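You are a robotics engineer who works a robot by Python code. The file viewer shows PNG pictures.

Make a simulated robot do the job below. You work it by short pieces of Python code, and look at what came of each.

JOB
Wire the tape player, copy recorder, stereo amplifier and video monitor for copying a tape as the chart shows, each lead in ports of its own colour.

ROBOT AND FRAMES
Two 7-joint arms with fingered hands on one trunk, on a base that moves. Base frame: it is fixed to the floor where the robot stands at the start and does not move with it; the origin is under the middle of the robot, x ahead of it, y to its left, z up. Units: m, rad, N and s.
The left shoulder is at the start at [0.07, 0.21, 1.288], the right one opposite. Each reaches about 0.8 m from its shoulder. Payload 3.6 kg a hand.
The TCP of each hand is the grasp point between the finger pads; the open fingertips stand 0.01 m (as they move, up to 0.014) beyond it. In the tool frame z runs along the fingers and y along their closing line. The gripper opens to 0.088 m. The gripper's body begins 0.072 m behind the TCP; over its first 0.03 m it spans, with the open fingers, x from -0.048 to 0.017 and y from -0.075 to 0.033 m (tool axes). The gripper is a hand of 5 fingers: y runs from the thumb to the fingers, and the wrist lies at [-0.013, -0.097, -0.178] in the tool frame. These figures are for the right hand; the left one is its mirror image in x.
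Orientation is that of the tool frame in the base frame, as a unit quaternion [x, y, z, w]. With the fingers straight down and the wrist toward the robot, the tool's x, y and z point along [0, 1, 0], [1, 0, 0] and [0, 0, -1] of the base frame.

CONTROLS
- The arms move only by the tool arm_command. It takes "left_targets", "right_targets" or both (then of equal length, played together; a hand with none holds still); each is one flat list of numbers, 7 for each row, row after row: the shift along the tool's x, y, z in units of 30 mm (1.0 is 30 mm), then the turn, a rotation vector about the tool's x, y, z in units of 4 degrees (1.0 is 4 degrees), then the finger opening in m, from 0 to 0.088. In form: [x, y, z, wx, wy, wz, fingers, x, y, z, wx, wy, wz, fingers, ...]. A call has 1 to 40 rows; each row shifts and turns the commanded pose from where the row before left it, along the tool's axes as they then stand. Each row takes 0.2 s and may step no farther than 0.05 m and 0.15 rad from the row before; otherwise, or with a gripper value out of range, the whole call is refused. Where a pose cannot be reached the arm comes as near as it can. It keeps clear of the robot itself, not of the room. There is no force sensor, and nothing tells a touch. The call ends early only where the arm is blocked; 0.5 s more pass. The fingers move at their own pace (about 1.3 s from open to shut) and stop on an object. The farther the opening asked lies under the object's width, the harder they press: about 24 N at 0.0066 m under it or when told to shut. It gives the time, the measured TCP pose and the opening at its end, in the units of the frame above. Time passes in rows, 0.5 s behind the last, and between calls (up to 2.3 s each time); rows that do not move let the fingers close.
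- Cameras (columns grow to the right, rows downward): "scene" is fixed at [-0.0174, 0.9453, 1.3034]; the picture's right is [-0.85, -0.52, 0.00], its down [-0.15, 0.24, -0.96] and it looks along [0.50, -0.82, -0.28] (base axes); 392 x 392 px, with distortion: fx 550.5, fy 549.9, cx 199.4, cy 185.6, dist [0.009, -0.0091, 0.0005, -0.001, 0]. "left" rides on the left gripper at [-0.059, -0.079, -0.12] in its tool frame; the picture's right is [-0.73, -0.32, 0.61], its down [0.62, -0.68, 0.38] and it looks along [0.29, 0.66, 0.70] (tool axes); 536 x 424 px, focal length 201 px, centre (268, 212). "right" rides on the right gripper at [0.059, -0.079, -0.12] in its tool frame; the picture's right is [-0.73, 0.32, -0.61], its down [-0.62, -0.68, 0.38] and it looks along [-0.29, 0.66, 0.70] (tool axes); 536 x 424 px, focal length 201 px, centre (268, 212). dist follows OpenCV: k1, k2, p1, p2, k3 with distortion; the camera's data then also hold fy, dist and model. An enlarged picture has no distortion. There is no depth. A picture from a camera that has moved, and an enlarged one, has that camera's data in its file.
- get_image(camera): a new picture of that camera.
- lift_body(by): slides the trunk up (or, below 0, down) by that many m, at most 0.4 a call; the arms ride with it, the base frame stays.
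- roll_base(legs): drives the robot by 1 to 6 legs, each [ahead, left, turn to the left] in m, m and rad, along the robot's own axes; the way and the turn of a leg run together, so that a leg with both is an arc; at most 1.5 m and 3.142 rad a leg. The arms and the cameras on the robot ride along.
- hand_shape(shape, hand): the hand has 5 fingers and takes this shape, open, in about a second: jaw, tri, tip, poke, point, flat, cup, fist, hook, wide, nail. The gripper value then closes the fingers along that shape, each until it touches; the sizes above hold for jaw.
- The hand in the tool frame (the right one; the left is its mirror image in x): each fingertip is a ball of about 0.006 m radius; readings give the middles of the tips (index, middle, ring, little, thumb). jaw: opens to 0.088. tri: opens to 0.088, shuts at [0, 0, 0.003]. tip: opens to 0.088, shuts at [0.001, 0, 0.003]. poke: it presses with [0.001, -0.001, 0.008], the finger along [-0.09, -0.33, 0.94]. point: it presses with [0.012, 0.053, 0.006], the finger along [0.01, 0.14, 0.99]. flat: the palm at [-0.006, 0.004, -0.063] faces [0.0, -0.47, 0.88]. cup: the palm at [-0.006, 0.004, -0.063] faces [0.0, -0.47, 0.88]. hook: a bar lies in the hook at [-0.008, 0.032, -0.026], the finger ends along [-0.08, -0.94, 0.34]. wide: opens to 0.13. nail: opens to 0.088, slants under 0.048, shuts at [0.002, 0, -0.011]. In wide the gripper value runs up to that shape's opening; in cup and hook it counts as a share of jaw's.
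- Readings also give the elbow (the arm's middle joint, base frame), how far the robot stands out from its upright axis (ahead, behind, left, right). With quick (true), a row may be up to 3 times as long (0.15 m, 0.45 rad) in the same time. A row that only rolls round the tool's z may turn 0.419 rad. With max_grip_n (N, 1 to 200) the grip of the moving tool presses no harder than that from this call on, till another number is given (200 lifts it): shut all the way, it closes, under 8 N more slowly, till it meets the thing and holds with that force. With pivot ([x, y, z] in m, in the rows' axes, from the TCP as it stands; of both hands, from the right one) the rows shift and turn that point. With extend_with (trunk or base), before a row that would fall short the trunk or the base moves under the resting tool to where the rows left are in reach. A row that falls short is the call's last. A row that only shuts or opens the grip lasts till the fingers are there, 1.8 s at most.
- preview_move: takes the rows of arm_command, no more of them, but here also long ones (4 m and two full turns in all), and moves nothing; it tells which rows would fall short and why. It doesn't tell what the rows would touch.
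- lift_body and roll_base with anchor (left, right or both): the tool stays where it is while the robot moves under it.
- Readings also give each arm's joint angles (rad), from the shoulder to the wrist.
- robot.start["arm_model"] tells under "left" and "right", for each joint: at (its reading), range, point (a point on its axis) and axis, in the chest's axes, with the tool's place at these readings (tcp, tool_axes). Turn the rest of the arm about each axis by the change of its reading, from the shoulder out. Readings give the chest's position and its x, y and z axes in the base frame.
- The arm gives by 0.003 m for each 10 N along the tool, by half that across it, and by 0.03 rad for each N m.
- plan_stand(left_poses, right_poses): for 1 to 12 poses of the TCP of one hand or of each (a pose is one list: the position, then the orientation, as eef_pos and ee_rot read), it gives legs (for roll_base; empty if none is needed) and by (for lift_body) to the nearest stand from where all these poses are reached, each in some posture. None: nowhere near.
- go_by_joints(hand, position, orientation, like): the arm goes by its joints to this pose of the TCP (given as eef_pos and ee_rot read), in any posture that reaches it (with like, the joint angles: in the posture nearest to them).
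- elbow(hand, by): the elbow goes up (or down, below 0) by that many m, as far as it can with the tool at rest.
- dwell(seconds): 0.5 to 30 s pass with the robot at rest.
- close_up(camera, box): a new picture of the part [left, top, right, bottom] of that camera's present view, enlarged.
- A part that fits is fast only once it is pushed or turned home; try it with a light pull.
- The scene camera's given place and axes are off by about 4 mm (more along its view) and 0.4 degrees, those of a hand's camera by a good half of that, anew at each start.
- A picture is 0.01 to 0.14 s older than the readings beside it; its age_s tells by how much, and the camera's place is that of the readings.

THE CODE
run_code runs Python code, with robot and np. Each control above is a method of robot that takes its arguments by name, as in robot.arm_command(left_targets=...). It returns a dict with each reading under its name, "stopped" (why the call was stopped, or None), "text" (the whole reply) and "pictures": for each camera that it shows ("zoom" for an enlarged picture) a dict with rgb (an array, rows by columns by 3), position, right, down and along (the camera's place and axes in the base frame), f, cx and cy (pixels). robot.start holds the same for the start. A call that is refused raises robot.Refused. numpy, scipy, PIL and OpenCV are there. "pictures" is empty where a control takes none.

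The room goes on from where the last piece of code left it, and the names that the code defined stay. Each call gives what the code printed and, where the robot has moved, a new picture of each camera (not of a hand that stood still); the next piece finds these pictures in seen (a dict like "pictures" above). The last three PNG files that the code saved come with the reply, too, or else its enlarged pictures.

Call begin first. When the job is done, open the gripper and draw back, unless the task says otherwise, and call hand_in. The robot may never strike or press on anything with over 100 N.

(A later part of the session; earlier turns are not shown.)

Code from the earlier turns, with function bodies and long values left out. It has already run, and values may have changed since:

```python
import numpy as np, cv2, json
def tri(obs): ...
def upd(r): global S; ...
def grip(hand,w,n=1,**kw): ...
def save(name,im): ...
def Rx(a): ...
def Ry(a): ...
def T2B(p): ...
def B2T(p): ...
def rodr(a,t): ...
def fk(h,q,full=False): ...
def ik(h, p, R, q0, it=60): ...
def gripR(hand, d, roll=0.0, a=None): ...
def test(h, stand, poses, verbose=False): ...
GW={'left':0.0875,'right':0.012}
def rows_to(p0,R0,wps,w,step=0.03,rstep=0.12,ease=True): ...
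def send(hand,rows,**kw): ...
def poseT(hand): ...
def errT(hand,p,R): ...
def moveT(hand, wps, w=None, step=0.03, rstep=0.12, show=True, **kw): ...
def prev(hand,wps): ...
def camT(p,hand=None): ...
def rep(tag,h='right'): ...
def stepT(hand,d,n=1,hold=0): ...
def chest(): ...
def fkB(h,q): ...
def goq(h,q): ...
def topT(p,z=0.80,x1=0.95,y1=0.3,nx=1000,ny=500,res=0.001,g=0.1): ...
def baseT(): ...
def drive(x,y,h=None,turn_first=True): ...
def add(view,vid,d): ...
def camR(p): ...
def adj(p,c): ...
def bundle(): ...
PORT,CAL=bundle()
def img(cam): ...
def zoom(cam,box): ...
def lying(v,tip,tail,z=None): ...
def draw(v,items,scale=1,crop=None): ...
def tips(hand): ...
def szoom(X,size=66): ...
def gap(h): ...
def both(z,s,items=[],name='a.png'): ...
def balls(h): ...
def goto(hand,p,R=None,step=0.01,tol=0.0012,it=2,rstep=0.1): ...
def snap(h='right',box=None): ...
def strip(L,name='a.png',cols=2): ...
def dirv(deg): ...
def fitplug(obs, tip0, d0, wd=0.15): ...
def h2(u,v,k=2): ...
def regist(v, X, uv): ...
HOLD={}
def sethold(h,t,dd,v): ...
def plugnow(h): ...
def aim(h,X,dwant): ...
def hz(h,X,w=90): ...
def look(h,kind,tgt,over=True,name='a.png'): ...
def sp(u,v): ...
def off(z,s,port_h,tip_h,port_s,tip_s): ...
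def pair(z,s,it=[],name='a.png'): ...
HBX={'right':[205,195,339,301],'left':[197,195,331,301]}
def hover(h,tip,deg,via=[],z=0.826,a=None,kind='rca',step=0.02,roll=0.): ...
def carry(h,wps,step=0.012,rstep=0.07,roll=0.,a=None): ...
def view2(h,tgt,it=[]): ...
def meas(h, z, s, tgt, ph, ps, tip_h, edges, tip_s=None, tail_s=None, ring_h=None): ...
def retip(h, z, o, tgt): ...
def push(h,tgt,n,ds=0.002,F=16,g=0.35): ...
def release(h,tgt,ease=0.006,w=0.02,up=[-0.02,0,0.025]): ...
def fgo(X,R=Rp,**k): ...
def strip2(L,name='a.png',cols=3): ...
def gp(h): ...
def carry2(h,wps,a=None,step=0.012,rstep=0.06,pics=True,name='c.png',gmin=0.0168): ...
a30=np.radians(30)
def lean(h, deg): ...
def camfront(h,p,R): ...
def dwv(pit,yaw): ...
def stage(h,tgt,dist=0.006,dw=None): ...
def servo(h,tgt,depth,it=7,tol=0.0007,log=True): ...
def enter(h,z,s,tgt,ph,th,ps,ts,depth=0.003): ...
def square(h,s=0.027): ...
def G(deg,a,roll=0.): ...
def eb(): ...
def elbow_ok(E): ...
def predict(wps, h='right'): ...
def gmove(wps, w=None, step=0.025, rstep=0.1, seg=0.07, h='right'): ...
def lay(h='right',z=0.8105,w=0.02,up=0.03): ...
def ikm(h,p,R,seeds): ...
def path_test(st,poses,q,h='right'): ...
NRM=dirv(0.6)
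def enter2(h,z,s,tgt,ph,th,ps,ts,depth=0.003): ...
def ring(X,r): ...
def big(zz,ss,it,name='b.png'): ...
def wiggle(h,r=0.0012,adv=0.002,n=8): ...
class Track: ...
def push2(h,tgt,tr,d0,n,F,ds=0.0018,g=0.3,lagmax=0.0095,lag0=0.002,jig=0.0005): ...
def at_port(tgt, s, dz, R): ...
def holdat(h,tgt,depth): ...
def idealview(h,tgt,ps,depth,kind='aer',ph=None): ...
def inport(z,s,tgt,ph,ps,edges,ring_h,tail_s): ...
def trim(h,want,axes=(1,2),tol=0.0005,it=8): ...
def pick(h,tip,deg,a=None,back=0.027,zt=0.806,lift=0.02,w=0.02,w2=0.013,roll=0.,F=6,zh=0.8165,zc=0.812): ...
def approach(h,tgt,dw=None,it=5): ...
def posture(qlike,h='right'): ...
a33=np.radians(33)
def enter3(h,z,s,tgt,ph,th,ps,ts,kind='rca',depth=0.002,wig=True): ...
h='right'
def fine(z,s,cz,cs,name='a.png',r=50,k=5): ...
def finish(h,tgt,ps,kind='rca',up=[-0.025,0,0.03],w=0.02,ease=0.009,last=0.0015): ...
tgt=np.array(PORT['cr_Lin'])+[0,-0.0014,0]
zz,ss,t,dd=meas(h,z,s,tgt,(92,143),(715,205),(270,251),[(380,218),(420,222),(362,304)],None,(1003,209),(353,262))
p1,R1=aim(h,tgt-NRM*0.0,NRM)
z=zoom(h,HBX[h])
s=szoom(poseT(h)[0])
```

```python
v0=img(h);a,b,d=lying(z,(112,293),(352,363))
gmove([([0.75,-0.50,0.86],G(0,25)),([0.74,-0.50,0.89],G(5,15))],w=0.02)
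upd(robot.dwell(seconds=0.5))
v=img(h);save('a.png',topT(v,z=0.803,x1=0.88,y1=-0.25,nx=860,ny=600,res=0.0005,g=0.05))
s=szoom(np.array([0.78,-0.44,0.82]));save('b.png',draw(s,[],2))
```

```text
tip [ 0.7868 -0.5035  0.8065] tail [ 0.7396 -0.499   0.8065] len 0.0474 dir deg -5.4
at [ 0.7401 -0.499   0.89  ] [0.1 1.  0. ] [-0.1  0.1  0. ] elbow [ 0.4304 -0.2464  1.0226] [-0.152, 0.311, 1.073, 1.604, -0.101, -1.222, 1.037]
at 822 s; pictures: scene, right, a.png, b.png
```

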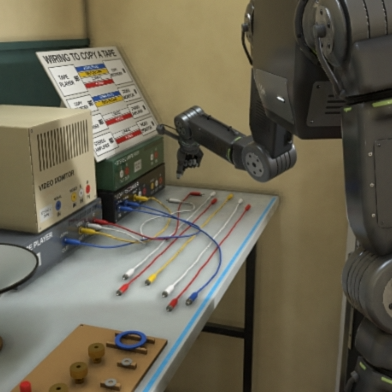

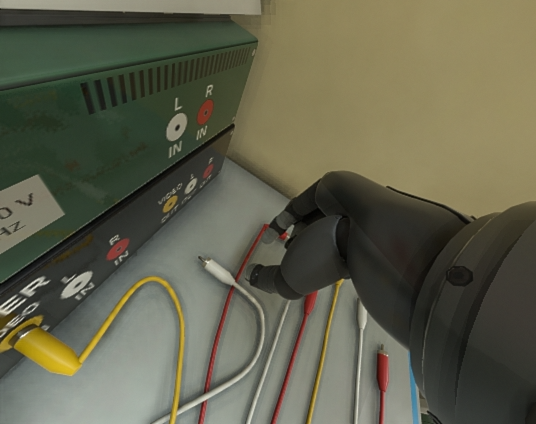

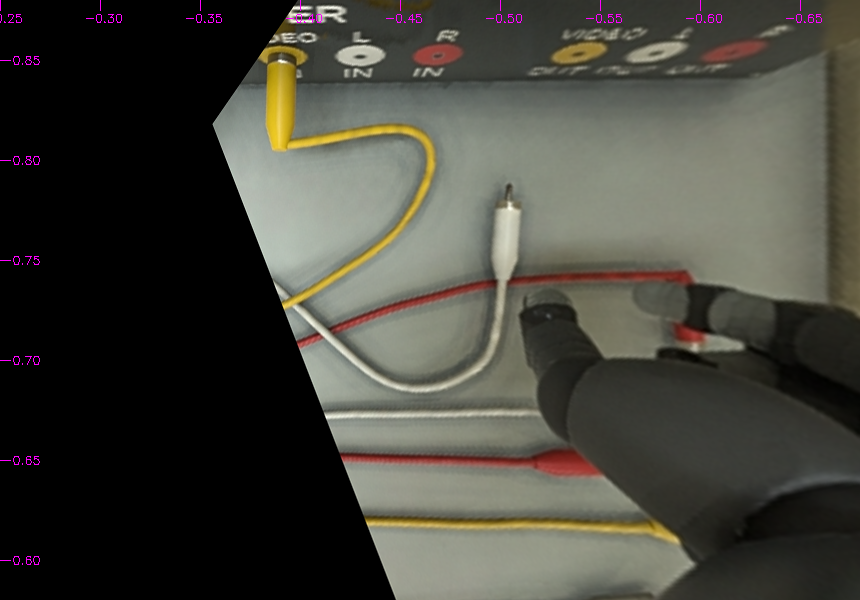

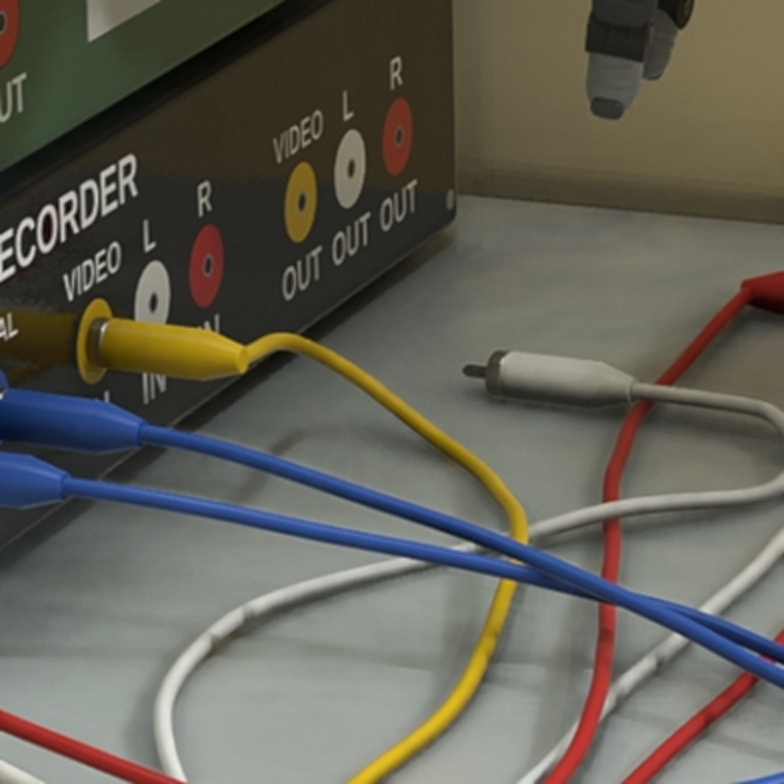

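```python
print(tri([(v,150,278),(s,290/2,341/2)]),tri([(v,80,360),(s,245/2,356/2)]))
R=G(0,32)
gmove([([0.80,-0.435,0.865],R)],w=0.0)
print(gap(h))
moveT(h,[([0.821,-0.432,0.858],R),([0.821,-0.432,0.826],R)],step=0.008);print(camfront(h,*poseT(h)))
L=[snap(h,HBX[h])]
moveT(h,[([0.79,-0.425,0.824],R)],step=0.008);L.append(snap(h,HBX[h]))
moveT(h,[([0.755,-0.415,0.820],R)],step=0.008);L.append(snap(h,HBX[h]))
moveT(h,[([0.765,-0.425,0.86],R),([0.74,-0.49,0.885],G(3,18))],step=0.015)
strip2(L,'c.png');upd(robot.dwell(seconds=0.5))
v=img(h);save('a.png',topT(v,z=0.803,x1=0.88,y1=-0.25,nx=860,ny=600,res=0.0005,g=0.05))
s=szoom(np.array([0.78,-0.44,0.82]));save('b.png',draw(s,[],2))
```

```text
(array([ 0.8089, -0.4568,  0.8247]), [0.0033, 0.0033]) (array([ 0.799, -0.399,  0.84 ]), [0.001, 0.001])
at [ 0.8012 -0.433   0.8654] [1.2 2.  0.4] [ 0.2 -0.3  0. ] elbow [ 0.4488 -0.177   1.0033] [0.002, 0.126, 1.026, 1.585, -0.286, -0.932, 1.292]
gap 8.5 open 0.0 idx [2.4 1.5 4. ] th [-1.4 -6.   2.7]
right at [ 0.8202 -0.4352  0.8261] err mm [-0.8 -3.2  0.1] deg [-0.   0.2  0. ] q [0.054, 0.175, 1.0, 1.374, -0.361, -0.808, 1.37]
0.8232553346424432
right at [ 0.7892 -0.4248  0.8253] err mm [-0.8  0.2  1.3] deg [ 0.1 -0.1 -0. ] q [-0.019, 0.091, 1.016, 1.499, -0.328, -0.817, 1.354]
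right at [ 0.7552 -0.4125  0.8207] err mm [0.2 2.5 0.7] deg [ 0.1 -0.1 -0. ] q [-0.091, 0.003, 1.03, 1.6, -0.305, -0.805, 1.344]
right at [ 0.7381 -0.4926  0.8838] err mm [-1.9 -2.6 -1.2] deg [0.1 0.2 0.1] q [-0.164, 0.276, 1.065, 1.625, -0.11, -1.185, 1.105]
at 833 s; pictures: scene, right, c.png, a.png, b.png
```

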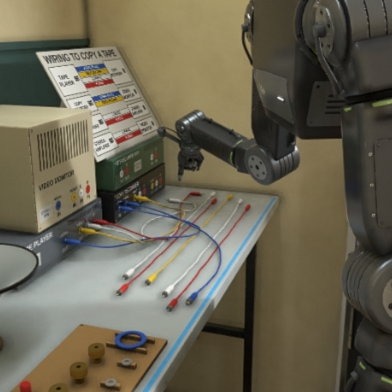

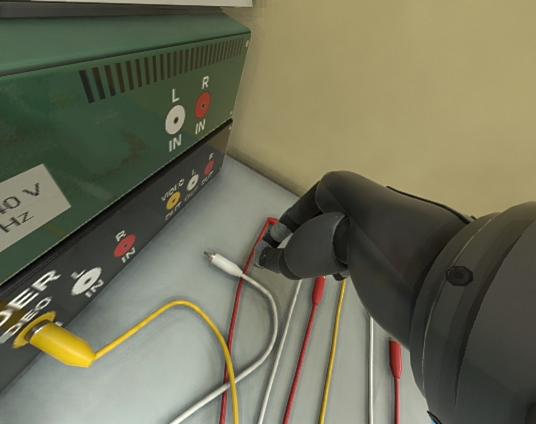

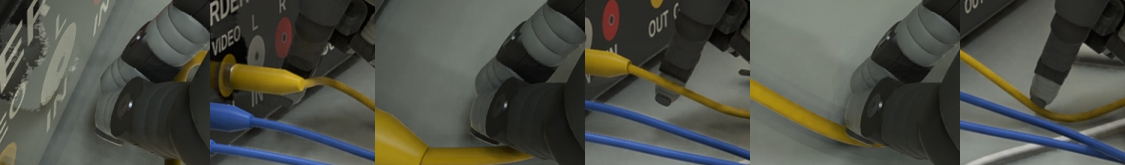

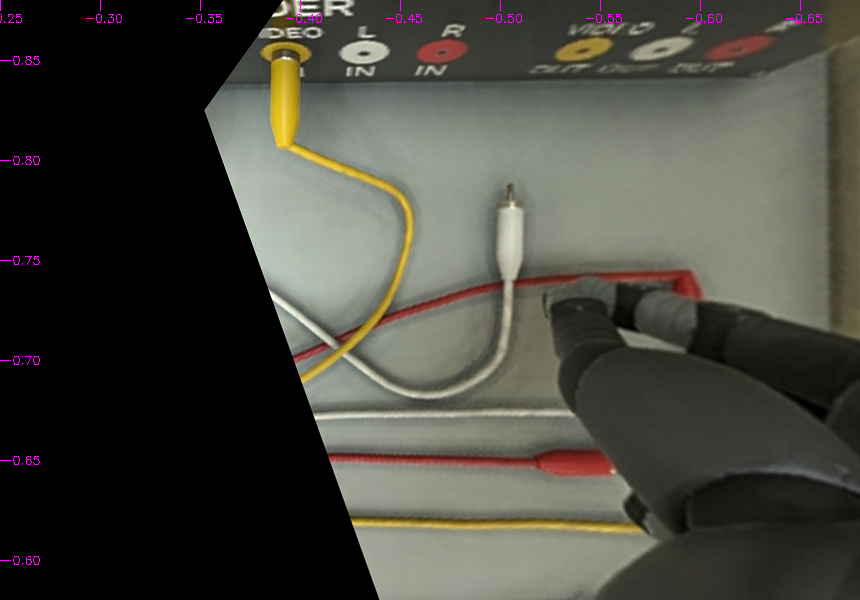

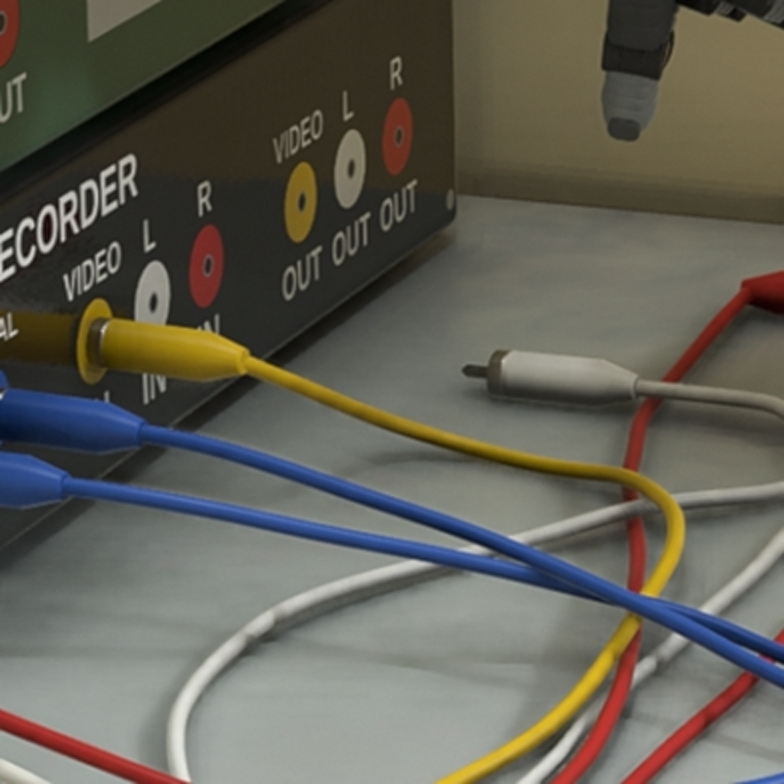

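```python
a,b,d=lying(v,(204,251),(242,275));deg=np.degrees(np.arctan2(d[1],d[0]))
z,s=hover(h,(a[0],a[1]),deg,a=a33)
```

```text
tip [ 0.7879 -0.5043  0.8065] tail [ 0.7393 -0.5025  0.8065] len 0.0486 dir deg -2.1
right at [ 0.7589 -0.5028  0.8258] err mm [ 1.   0.4 -0.2] deg [-0.4  0.   0.1] q [-0.08, 0.206, 1.131, 1.37, -0.169, -0.731, 1.269]
at 835 s; pictures: scene, right, a.png
```

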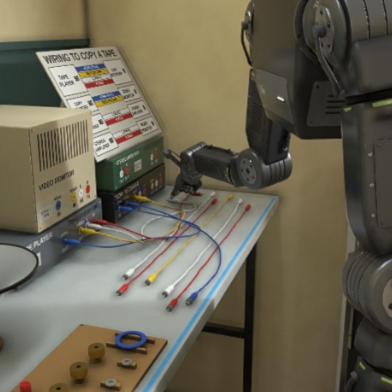

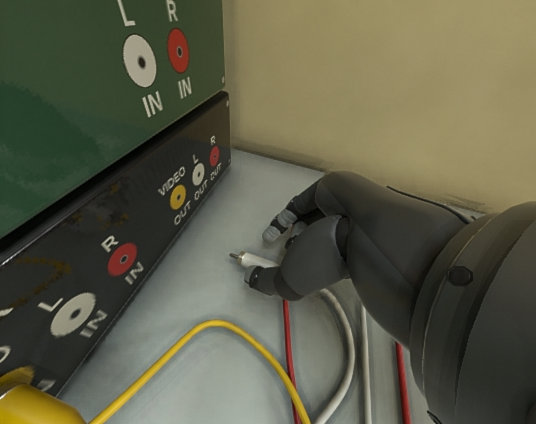

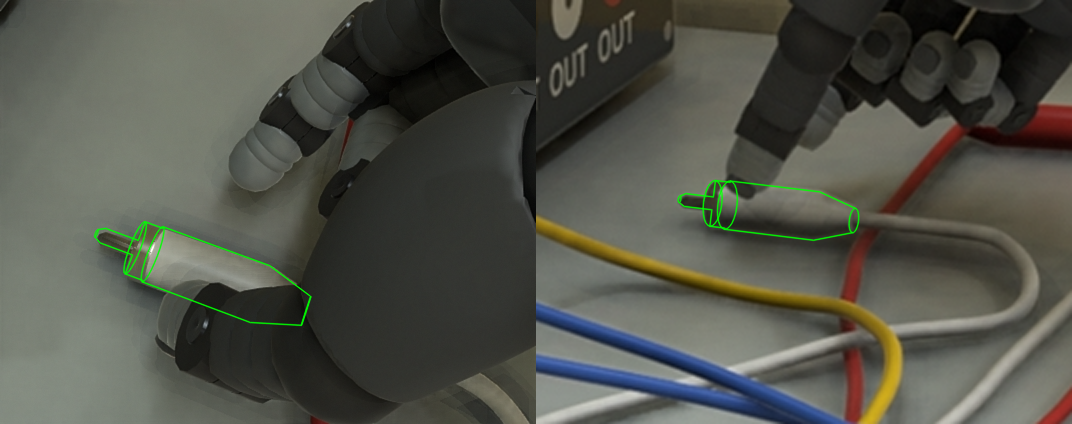

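```python
z,s=pick(h,(0.7874,-0.504),-2,a=a33,back=0.028,zt=0.803,w=0.02,w2=0.015,F=7,lift=0.018)
if gp(h)>0.019:
    ok=carry2(h,[([0.762,-0.47,0.846],-2,0.12,a33),([0.783,-0.430,0.846],-3,0.25,np.radians(32))],step=0.012,rstep=0.08)
    upd(robot.dwell(seconds=0.5));eb()
    z=hz(h,poseT(h)[0]+[0.025,0,0]);s=szoom(tgt+[-0.02,0,0]);pair(z,s)
```

```text
right at [ 0.7596 -0.5029  0.8162] err [ 0.2  0.1 -0.3] [ 0.3 -0.2 -0.2] [-0.075, 0.215, 1.133, 1.326, -0.164, -0.702, 1.271]
near [ 0.7605 -0.5025  0.8125] gap 17.5 open 15.1 idx [0.4 7.9 1.5] th [ 0.2 -9.6  1.3]
down [ 0.7604 -0.5035  0.8099] gap 29.4 open 19.7 idx [ 0.7 14.1  3.2] th [  3.  -15.2   2. ] balls [0.8076 0.8099]
shut [ 0.7607 -0.5023  0.8086] gap 18.9 open 17.1 idx [0.8 8.6 2.6] th [  3.  -10.1   1.3] balls [0.8069 0.8092]
up [ 0.7604 -0.5034  0.8278] gap 21.9 open 11.8 idx [ 1.  10.4  3.1] th [  1.  -11.5   2.1]
[ 0.7612 -0.4687  0.8449] -2 gap 21.2 open 12.7 [-0.098, 0.171, 1.115, 1.529, -0.049, -0.918, 1.239]
[ 0.7839 -0.4318  0.8428] -3 gap 21.2 open 12.8 [-0.016, 0.166, 1.094, 1.543, -0.031, -1.063, 1.265]
elbow [ 0.4486 -0.1924  1.004 ] [-0.016, 0.166, 1.094, 1.543, -0.031, -1.063, 1.264]
at 846 s; pictures: scene, right, b.png, c.png, a.png
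```

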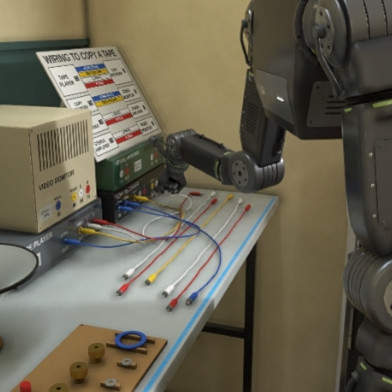

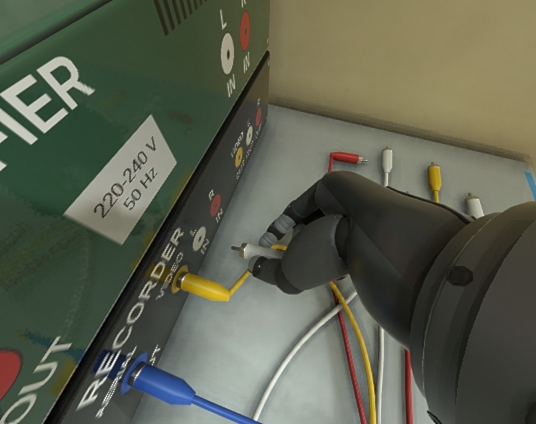

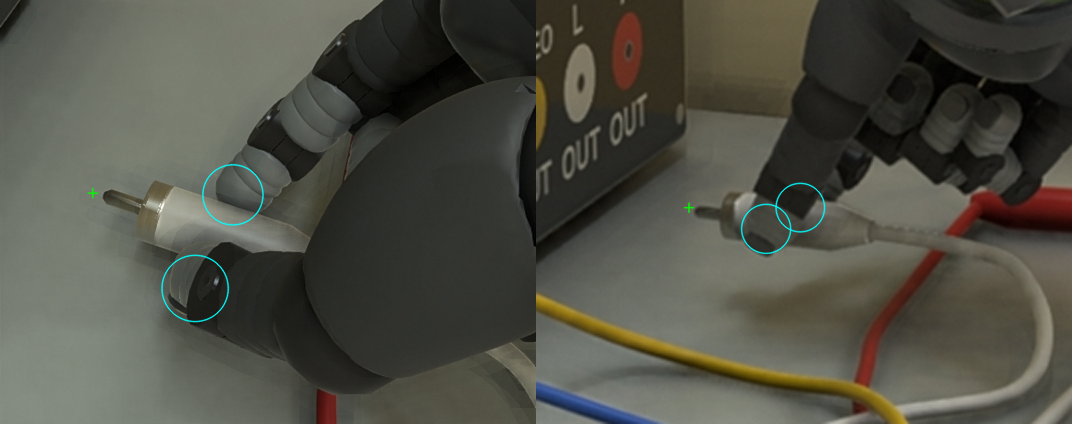

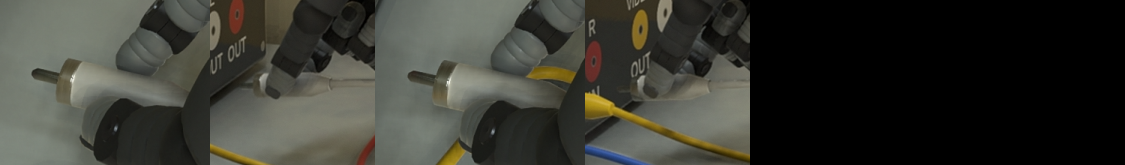

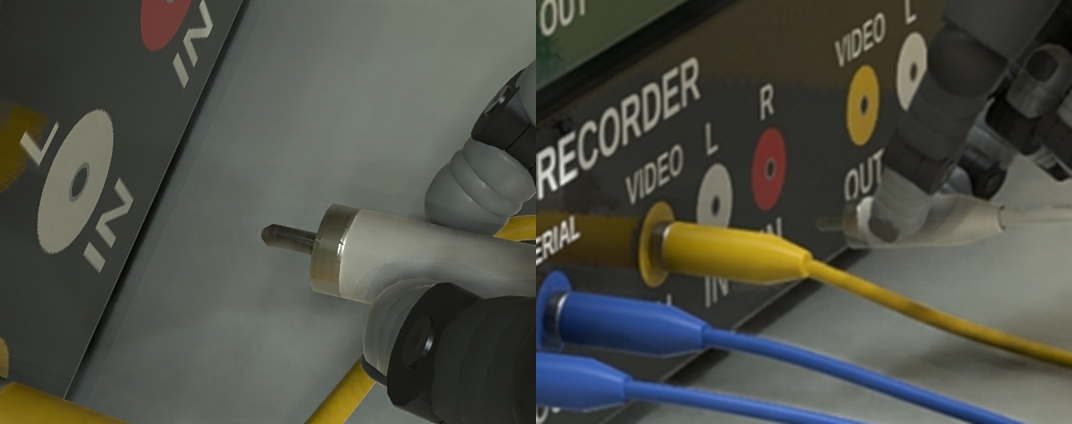

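```python
zz,ss,t,dd=meas(h,z,s,tgt,(79,181),(715,205),(261,234),[(380,213),(420,219),(355,300)],(817,223),(1003,217),(347,253))
pair(zz,ss,[('rca',t,dd)]+balls(h),name='b.png')
z,s=approach(h,tgt,dw=dwv(-1,-0.3))
fine(z,s,(215,180),(735,205),name='c.png')
```

```text
tip [ 0.8097 -0.4288  0.8384] yaw 4.4 pitch -6.4 maxres 1.7
offset [25.4  1.1  2.3] axis-mid [-0.1  0.5 -0.1]
camera front at touch 0.8016
 off [ 3.2 -1.3 -1.4] off [ 4.  -0.9 -1.3] off [ 4.2 -0.9 -1.2] off [ 4.7  0.2 -0.7] off [ 4.4  0.3 -0.6]
pred off [ 4.4  0.3 -0.6] gap 21.7 open 12.8 idx [ 0.9 10.2  3.2] th [  0.  -11.4   1.9]
at 850 s; pictures: scene, right, b.png, a.png, c.png
```

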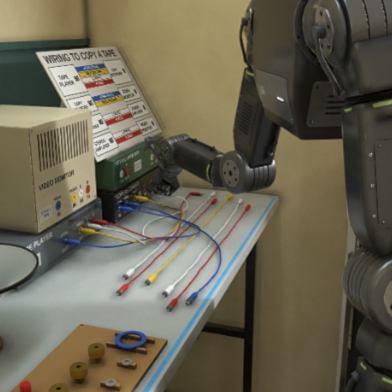

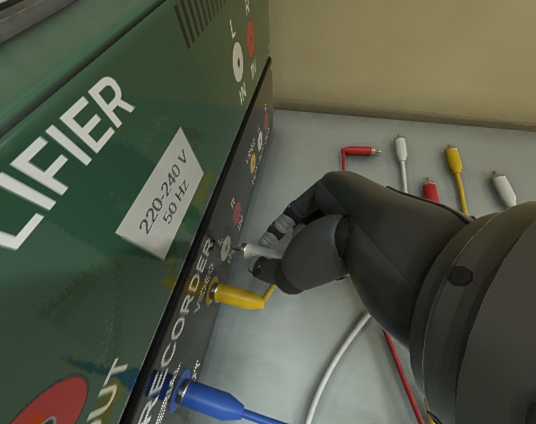

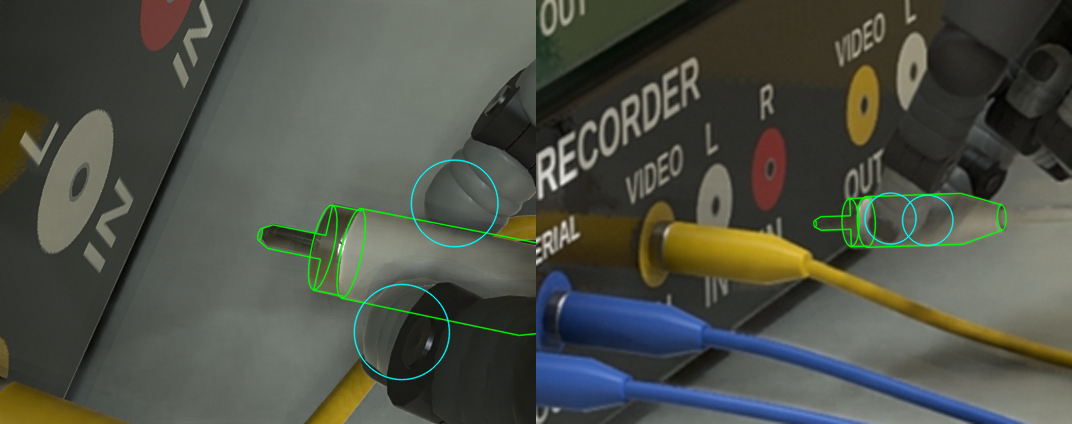

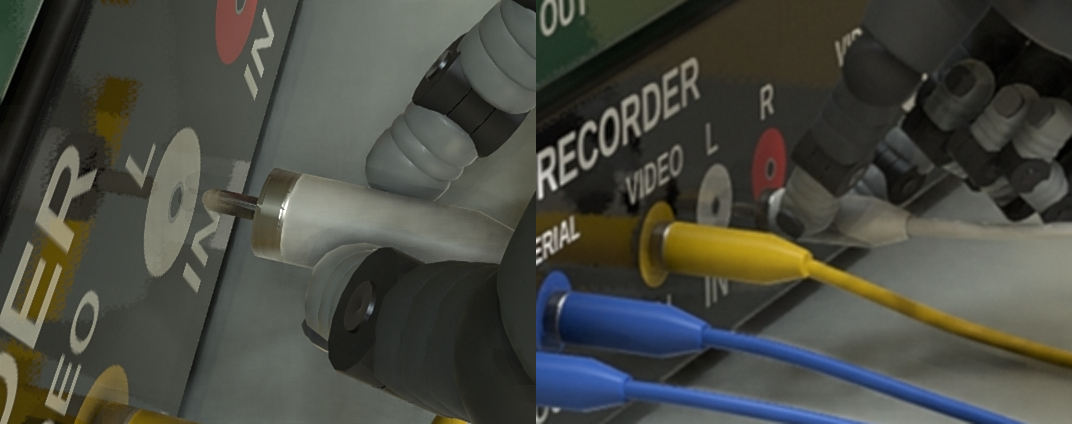

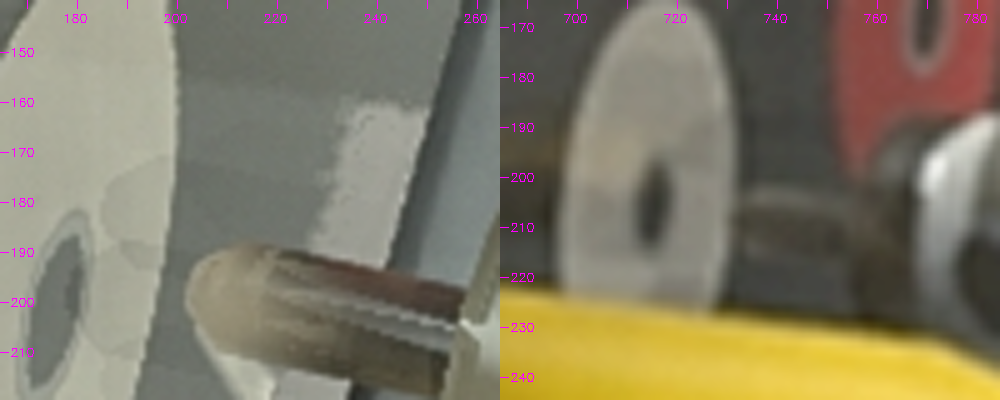

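```python
z,s=enter3(h,z,s,tgt,(176,202),(205,198.5),(715,206),(732,208),kind='rca',depth=0.002)
pair(z,s,name='b.png')
```

```text
port [ 0.8351 -0.4273  0.841 ] [0.0003, 0.0003] tip [ 0.8315 -0.4287  0.8404] [0.0004, 0.0004] offset mm [3.6 1.4 0.5]
 off [ 2.3  0.7 -0.5] off [ 2.1  0.8 -0.6] off [ 2.1  0.9 -0.6] off [ 2.7  0.4 -1. ] off [ 3.2 -0.6  0.5]
[-1.4 -0.5  0.6]
wiggled [-3.6  0.3 -0.5]
gap 18.9 open 10.1 idx [ 0.9 10.2  3.2] th [-0.3 -8.6  2. ] [ 0.8118 -0.4277  0.8444]
at 856 s; pictures: scene, right, a.png, b.png
```

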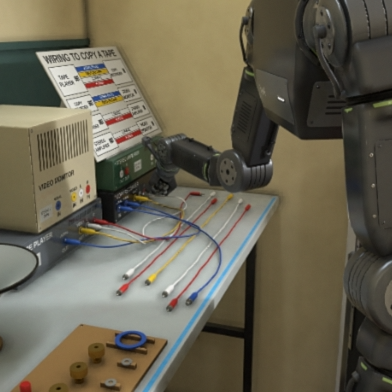

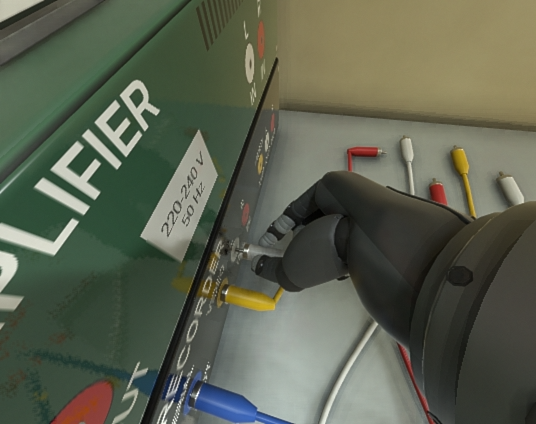

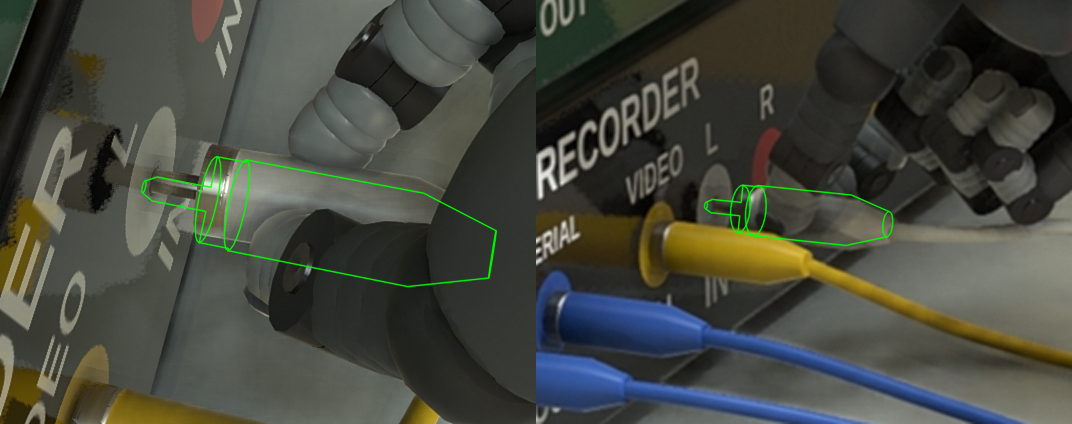

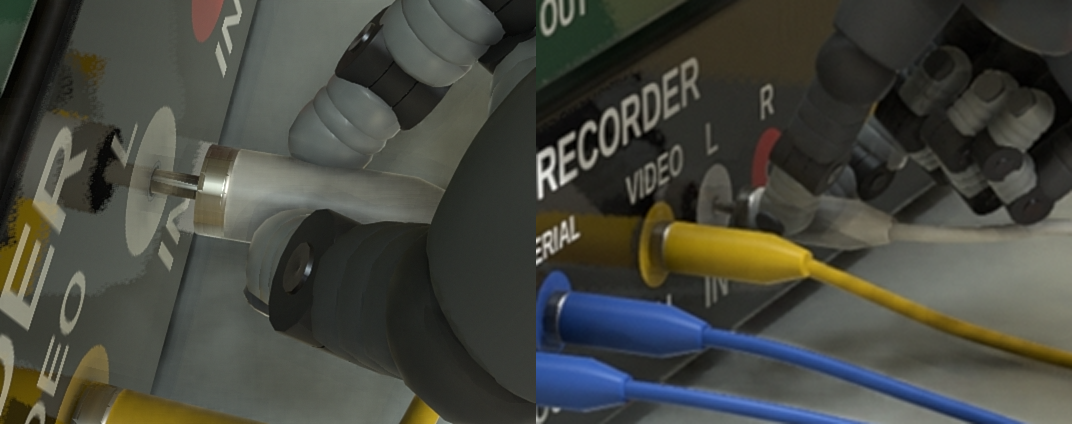

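```python
def bias(h,dy,dz):
    # wish the hand dy further left and dz higher than now
    HOLD[h]=(HOLD[h][0]+poseT(h)[1].T@np.array([0,-dy,-dz]),HOLD[h][1])
holdat(h,tgt,0.003);bias(h,0.0013,0.0003)
push(h,tgt,4,ds=0.002,F=14)
z,s=idealview(h,tgt,(715,206),0.007,'rca');pair(z,s,name='b.png')
```

```text
off [-5.6  0.4 -0.6] gap 9.6 o
 off [-8.6  0.1 -0.5] gap 8.8 o
 off [-11.1   0.1   1.1] gap 9.8 o
 off [-12.7  -0.2  -0.4] gap 8.2 o
gap 8.2 open 4.8 idx [0.7 7.5 1.4] th [-1.2 -0.3 -0.3] [ 0.8214 -0.4262  0.8451]
at 861 s; pictures: scene, right, a.png, b.png
```

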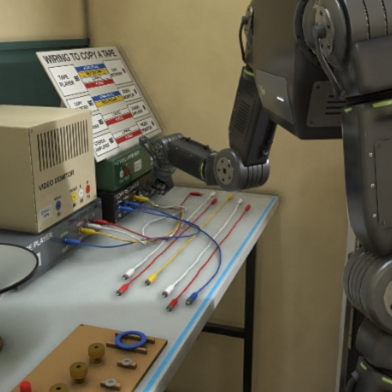

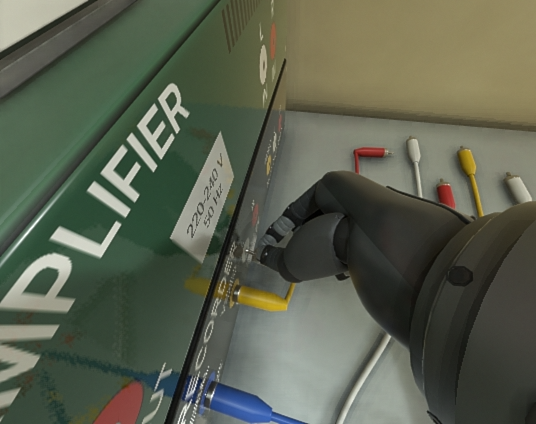

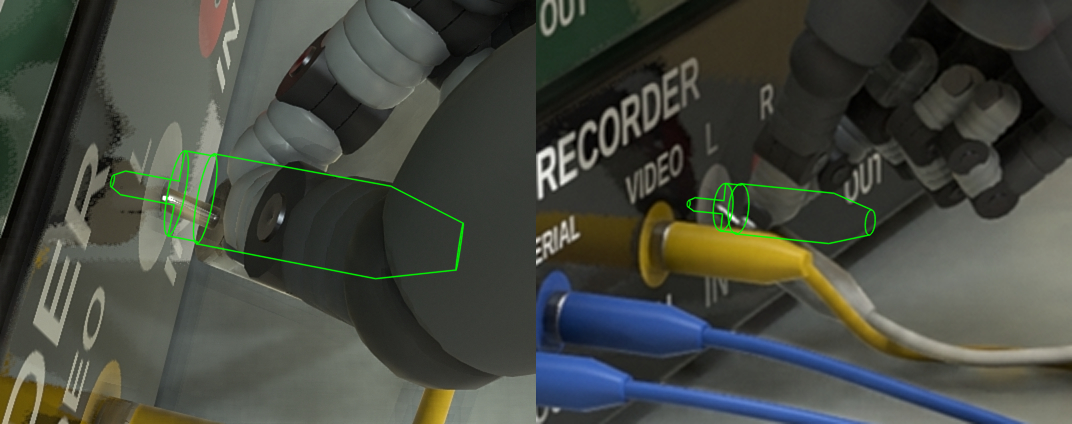

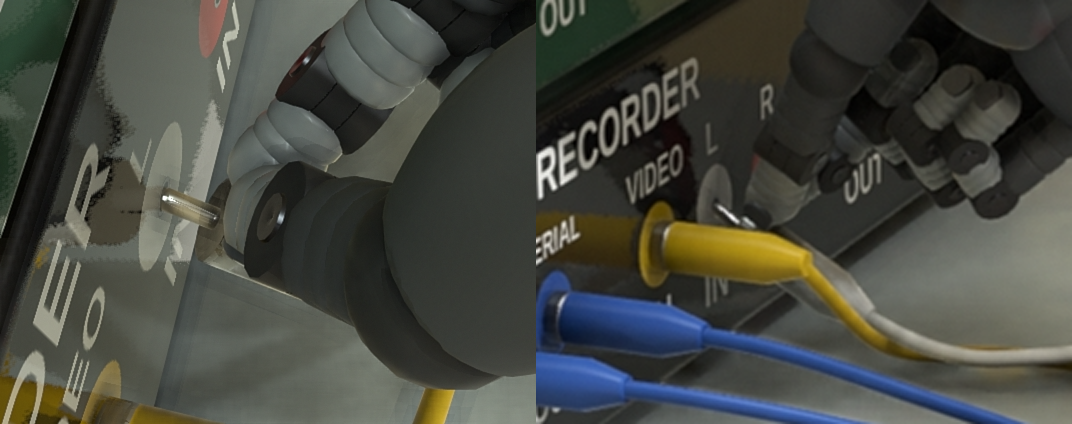

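```python
stepT(h,[-0.003,0,0.007],n=3,hold=1)
GW[h]=0.02;grip(h,0.02,max_grip_n=6)
stepT(h,[-0.022,0,0.002],n=4,hold=2);print(poseT(h)[0],gap(h))
z=hz(h,tgt+[-0.02,0,-0.005]);s=szoom(tgt+[-0.02,0,0]);pair(z,s,name='b.png')
```

```text
[ 0.7972 -0.425   0.8523] gap 33.4 open 19.2 idx [ 0.1 16.4  2.8] th [  0.1 -17.    2.8]
at 865 s; pictures: scene, right, b.png
```

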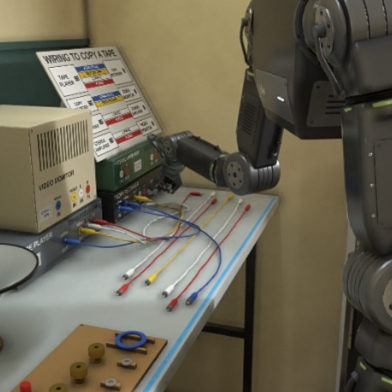

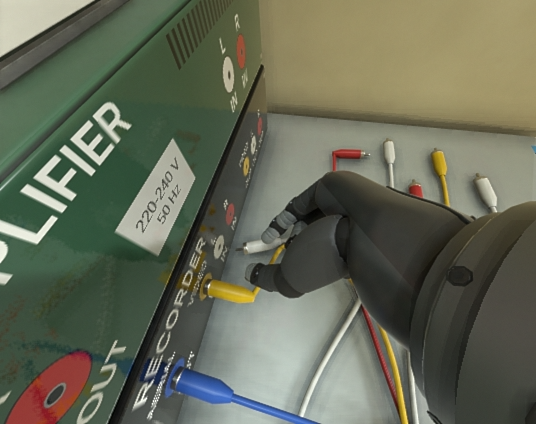

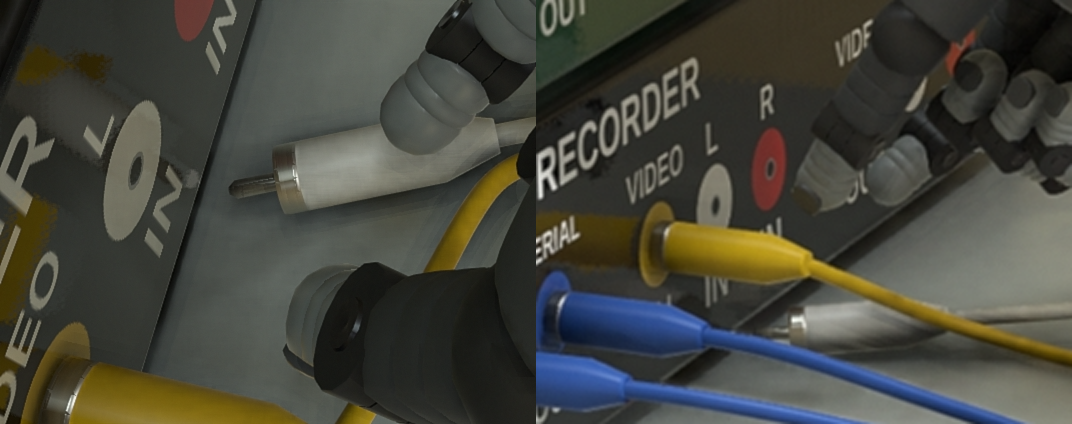

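```python
A,e1=tri([(z,229,190),(s,*sp(760,334))]);B,e2=tri([(z,499,133),(s,*sp(945,318))]);print(A,e1,B,e2,np.linalg.norm(A-B))
d=(A-B)/np.linalg.norm(A-B);print(np.degrees(np.arctan2(d[1],d[0])),np.degrees(np.arcsin(d[2])))
pair(z,s,[('rca',A,d)])
```

```text
[ 0.8297 -0.438   0.8061] [0.0006, 0.0006] [ 0.7872 -0.4556  0.8094] [0.0009, 0.0009] 0.046179688791461504
22.54624792094845 -4.001034286321315
at 865 s; pictures: a.png
```

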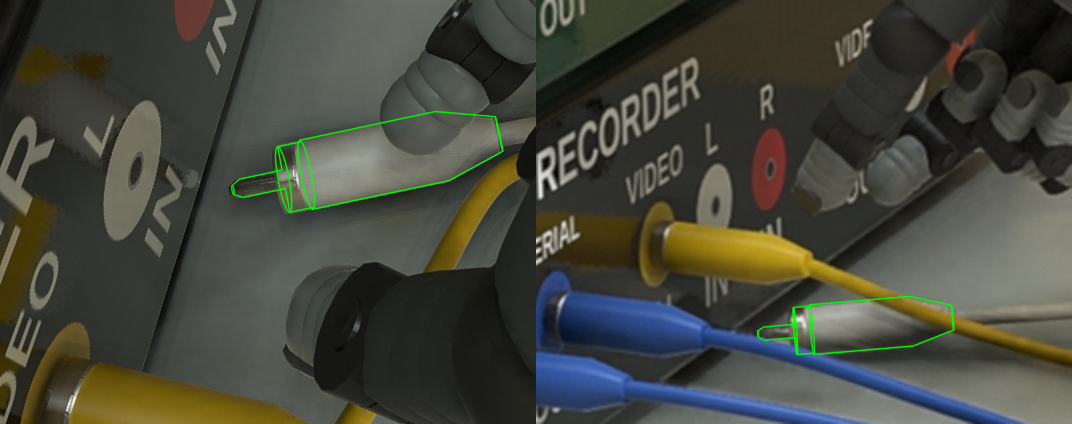

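```python
g=A-d*0.028
gmove([([g[0]-0.004,g[1]-0.003,0.84],G(15,31)),([g[0],g[1],0.826],G(22.5,30))],w=0.019)
z,s=pick(h,(A[0],A[1]),22.5,a=a30,back=0.028,zt=0.803,w=0.019,w2=0.015,F=7,lift=0.016)
```

```text
at [ 0.8022 -0.4486  0.8261] [-1.8  0.1  0.1] [ 0.1 -0.3  0. ] elbow [ 0.4215 -0.2551  1.0236] [-0.213, 0.332, 0.915, 1.354, 0.248, -0.689, 0.939]
right at [ 0.8036 -0.4486  0.8171] err [-0.2  0.1  0.6] [ 0.1 -0.3  0. ] [-0.201, 0.333, 0.906, 1.314, 0.246, -0.658, 0.934]
near [ 0.8038 -0.4493  0.8103] gap 27.5 open 13.7 idx [ 0.3 12.8  3. ] th [  0.4 -14.7   3.2]
down [ 0.804  -0.4482  0.8095] gap 27.5 open 17.4 idx [ 0.6 13.1  3.7] th [  1.5 -14.3   1.3] balls [0.8067 0.809 ]
shut [ 0.8034 -0.449   0.8078] gap 20.2 open 14.3 idx [0.9 8.9 1.8] th [  2.8 -11.2   2.1] balls [0.8068 0.8073]
up [ 0.8055 -0.449   0.8225] gap 20.7 open 10.5 idx [0.9 9.9 3.4] th [  1.3 -10.8   2.1]
at 875 s; pictures: scene, right, b.png
```

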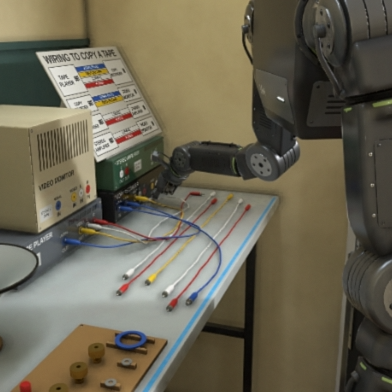

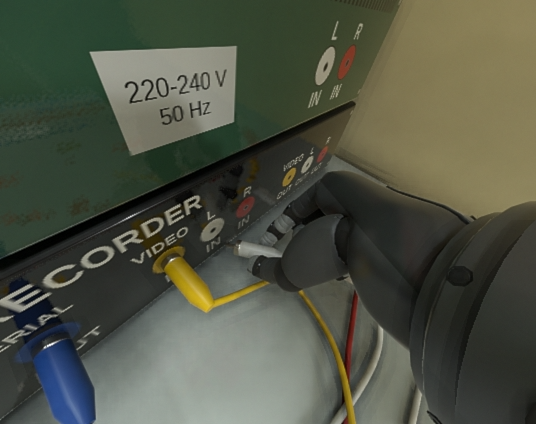

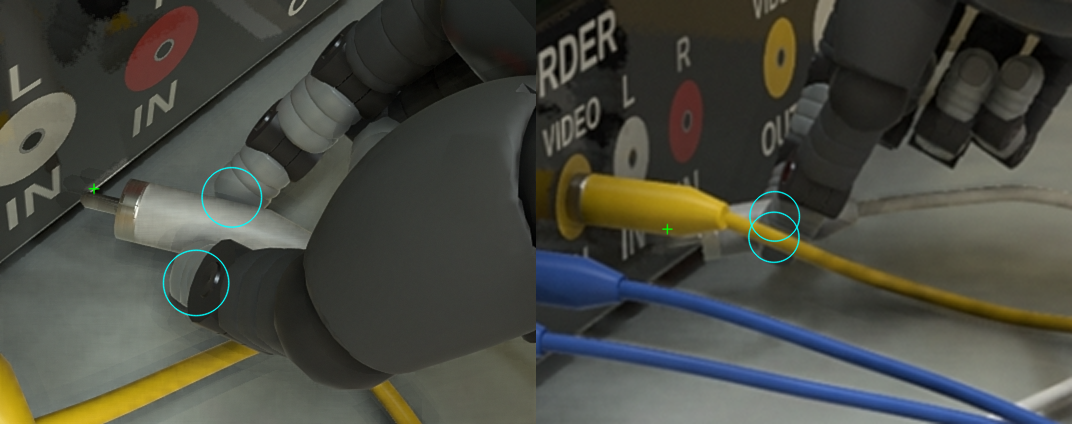

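```python
ok=carry2(h,[([0.795,-0.445,0.84],12,0.05,a33),([0.788,-0.430,0.847],-4,0.15,np.radians(36))],step=0.008,rstep=0.06)
upd(robot.dwell(seconds=0.5));eb()
z=hz(h,poseT(h)[0]+[0.025,0,0]);s=szoom(tgt+[-0.02,0,0]);pair(z,s)
```

```text
[ 0.7934 -0.4438  0.8409] 12 gap 20.0 open 10.2 [-0.155, 0.234, 0.99, 1.475, 0.082, -0.805, 1.11]
[ 0.7892 -0.4309  0.8487] -4 gap 20.0 open 10.2 [-0.005, 0.105, 1.084, 1.566, -0.166, -0.929, 1.33]
elbow [ 0.4431 -0.1726  0.9986] [-0.003, 0.105, 1.084, 1.567, -0.168, -0.93, 1.332]
at 878 s; pictures: scene, right, c.png, a.png
```

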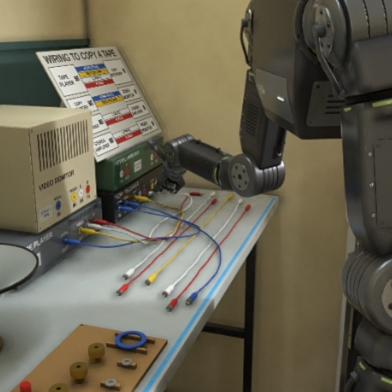

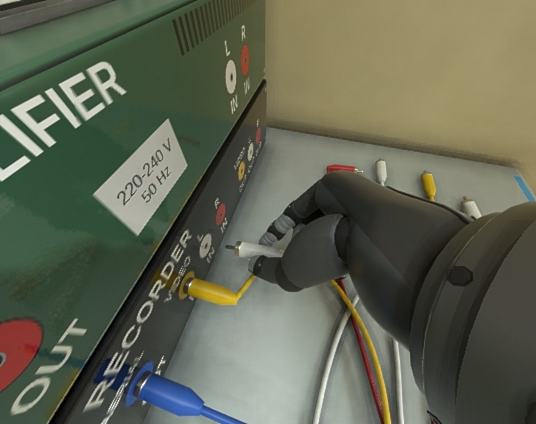

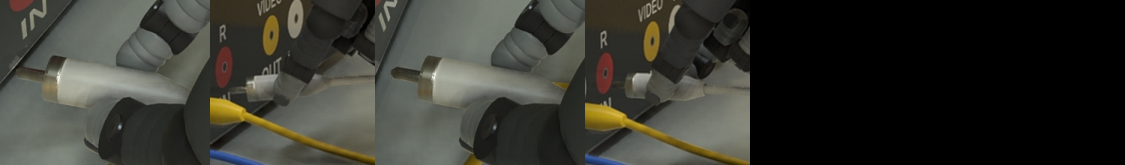

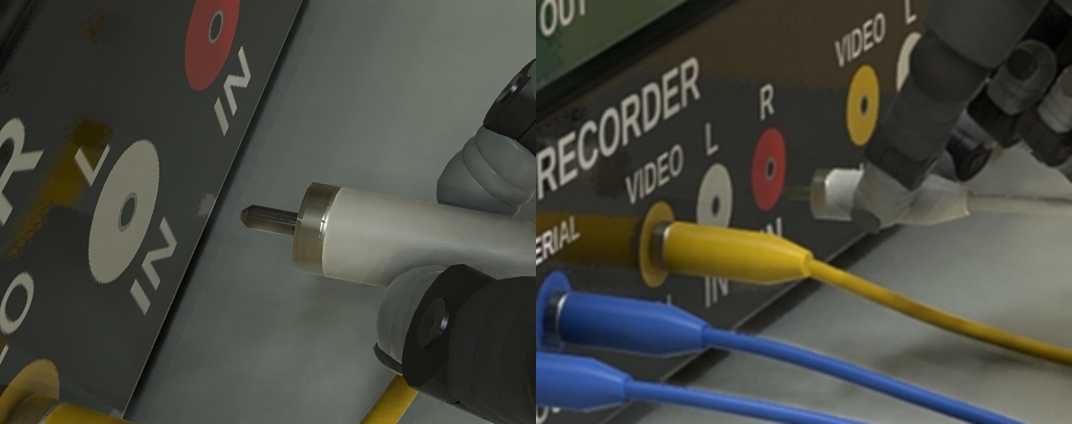

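```python
zz,ss,t,dd=meas(h,z,s,tgt,(128,211),(715,206),(241,215),[(360,190),(430,200),(350,281)],(782,192),(970,199),(331,233))
pair(zz,ss,[('rca',t,dd)]+balls(h),name='b.png')
z,s=approach(h,tgt,dw=dwv(-0.5,-0.5),it=4)
fine(z,s,(215,190),(735,205),name='c.png')
```

```text
tip [ 0.8185 -0.4294  0.8453] yaw 4.6 pitch -2.4 maxres 0.9
offset [16.6  1.8 -4.6] axis-mid [ 0.1 -0.9 -0.2]
camera front at touch 0.8026
 off [ 4.5 -0.9 -0.3] off [ 3.   1.2 -0.2] off [ 2.9  1.3 -0.2] off [ 3.3  1.  -0.1]
pred off [ 3.3  1.  -0.1] gap 20.0 open 10.2 idx [0.9 9.9 3.4] th [  0.5 -10.1   2.4]
at 881 s; pictures: scene, right, b.png, a.png, c.png
```

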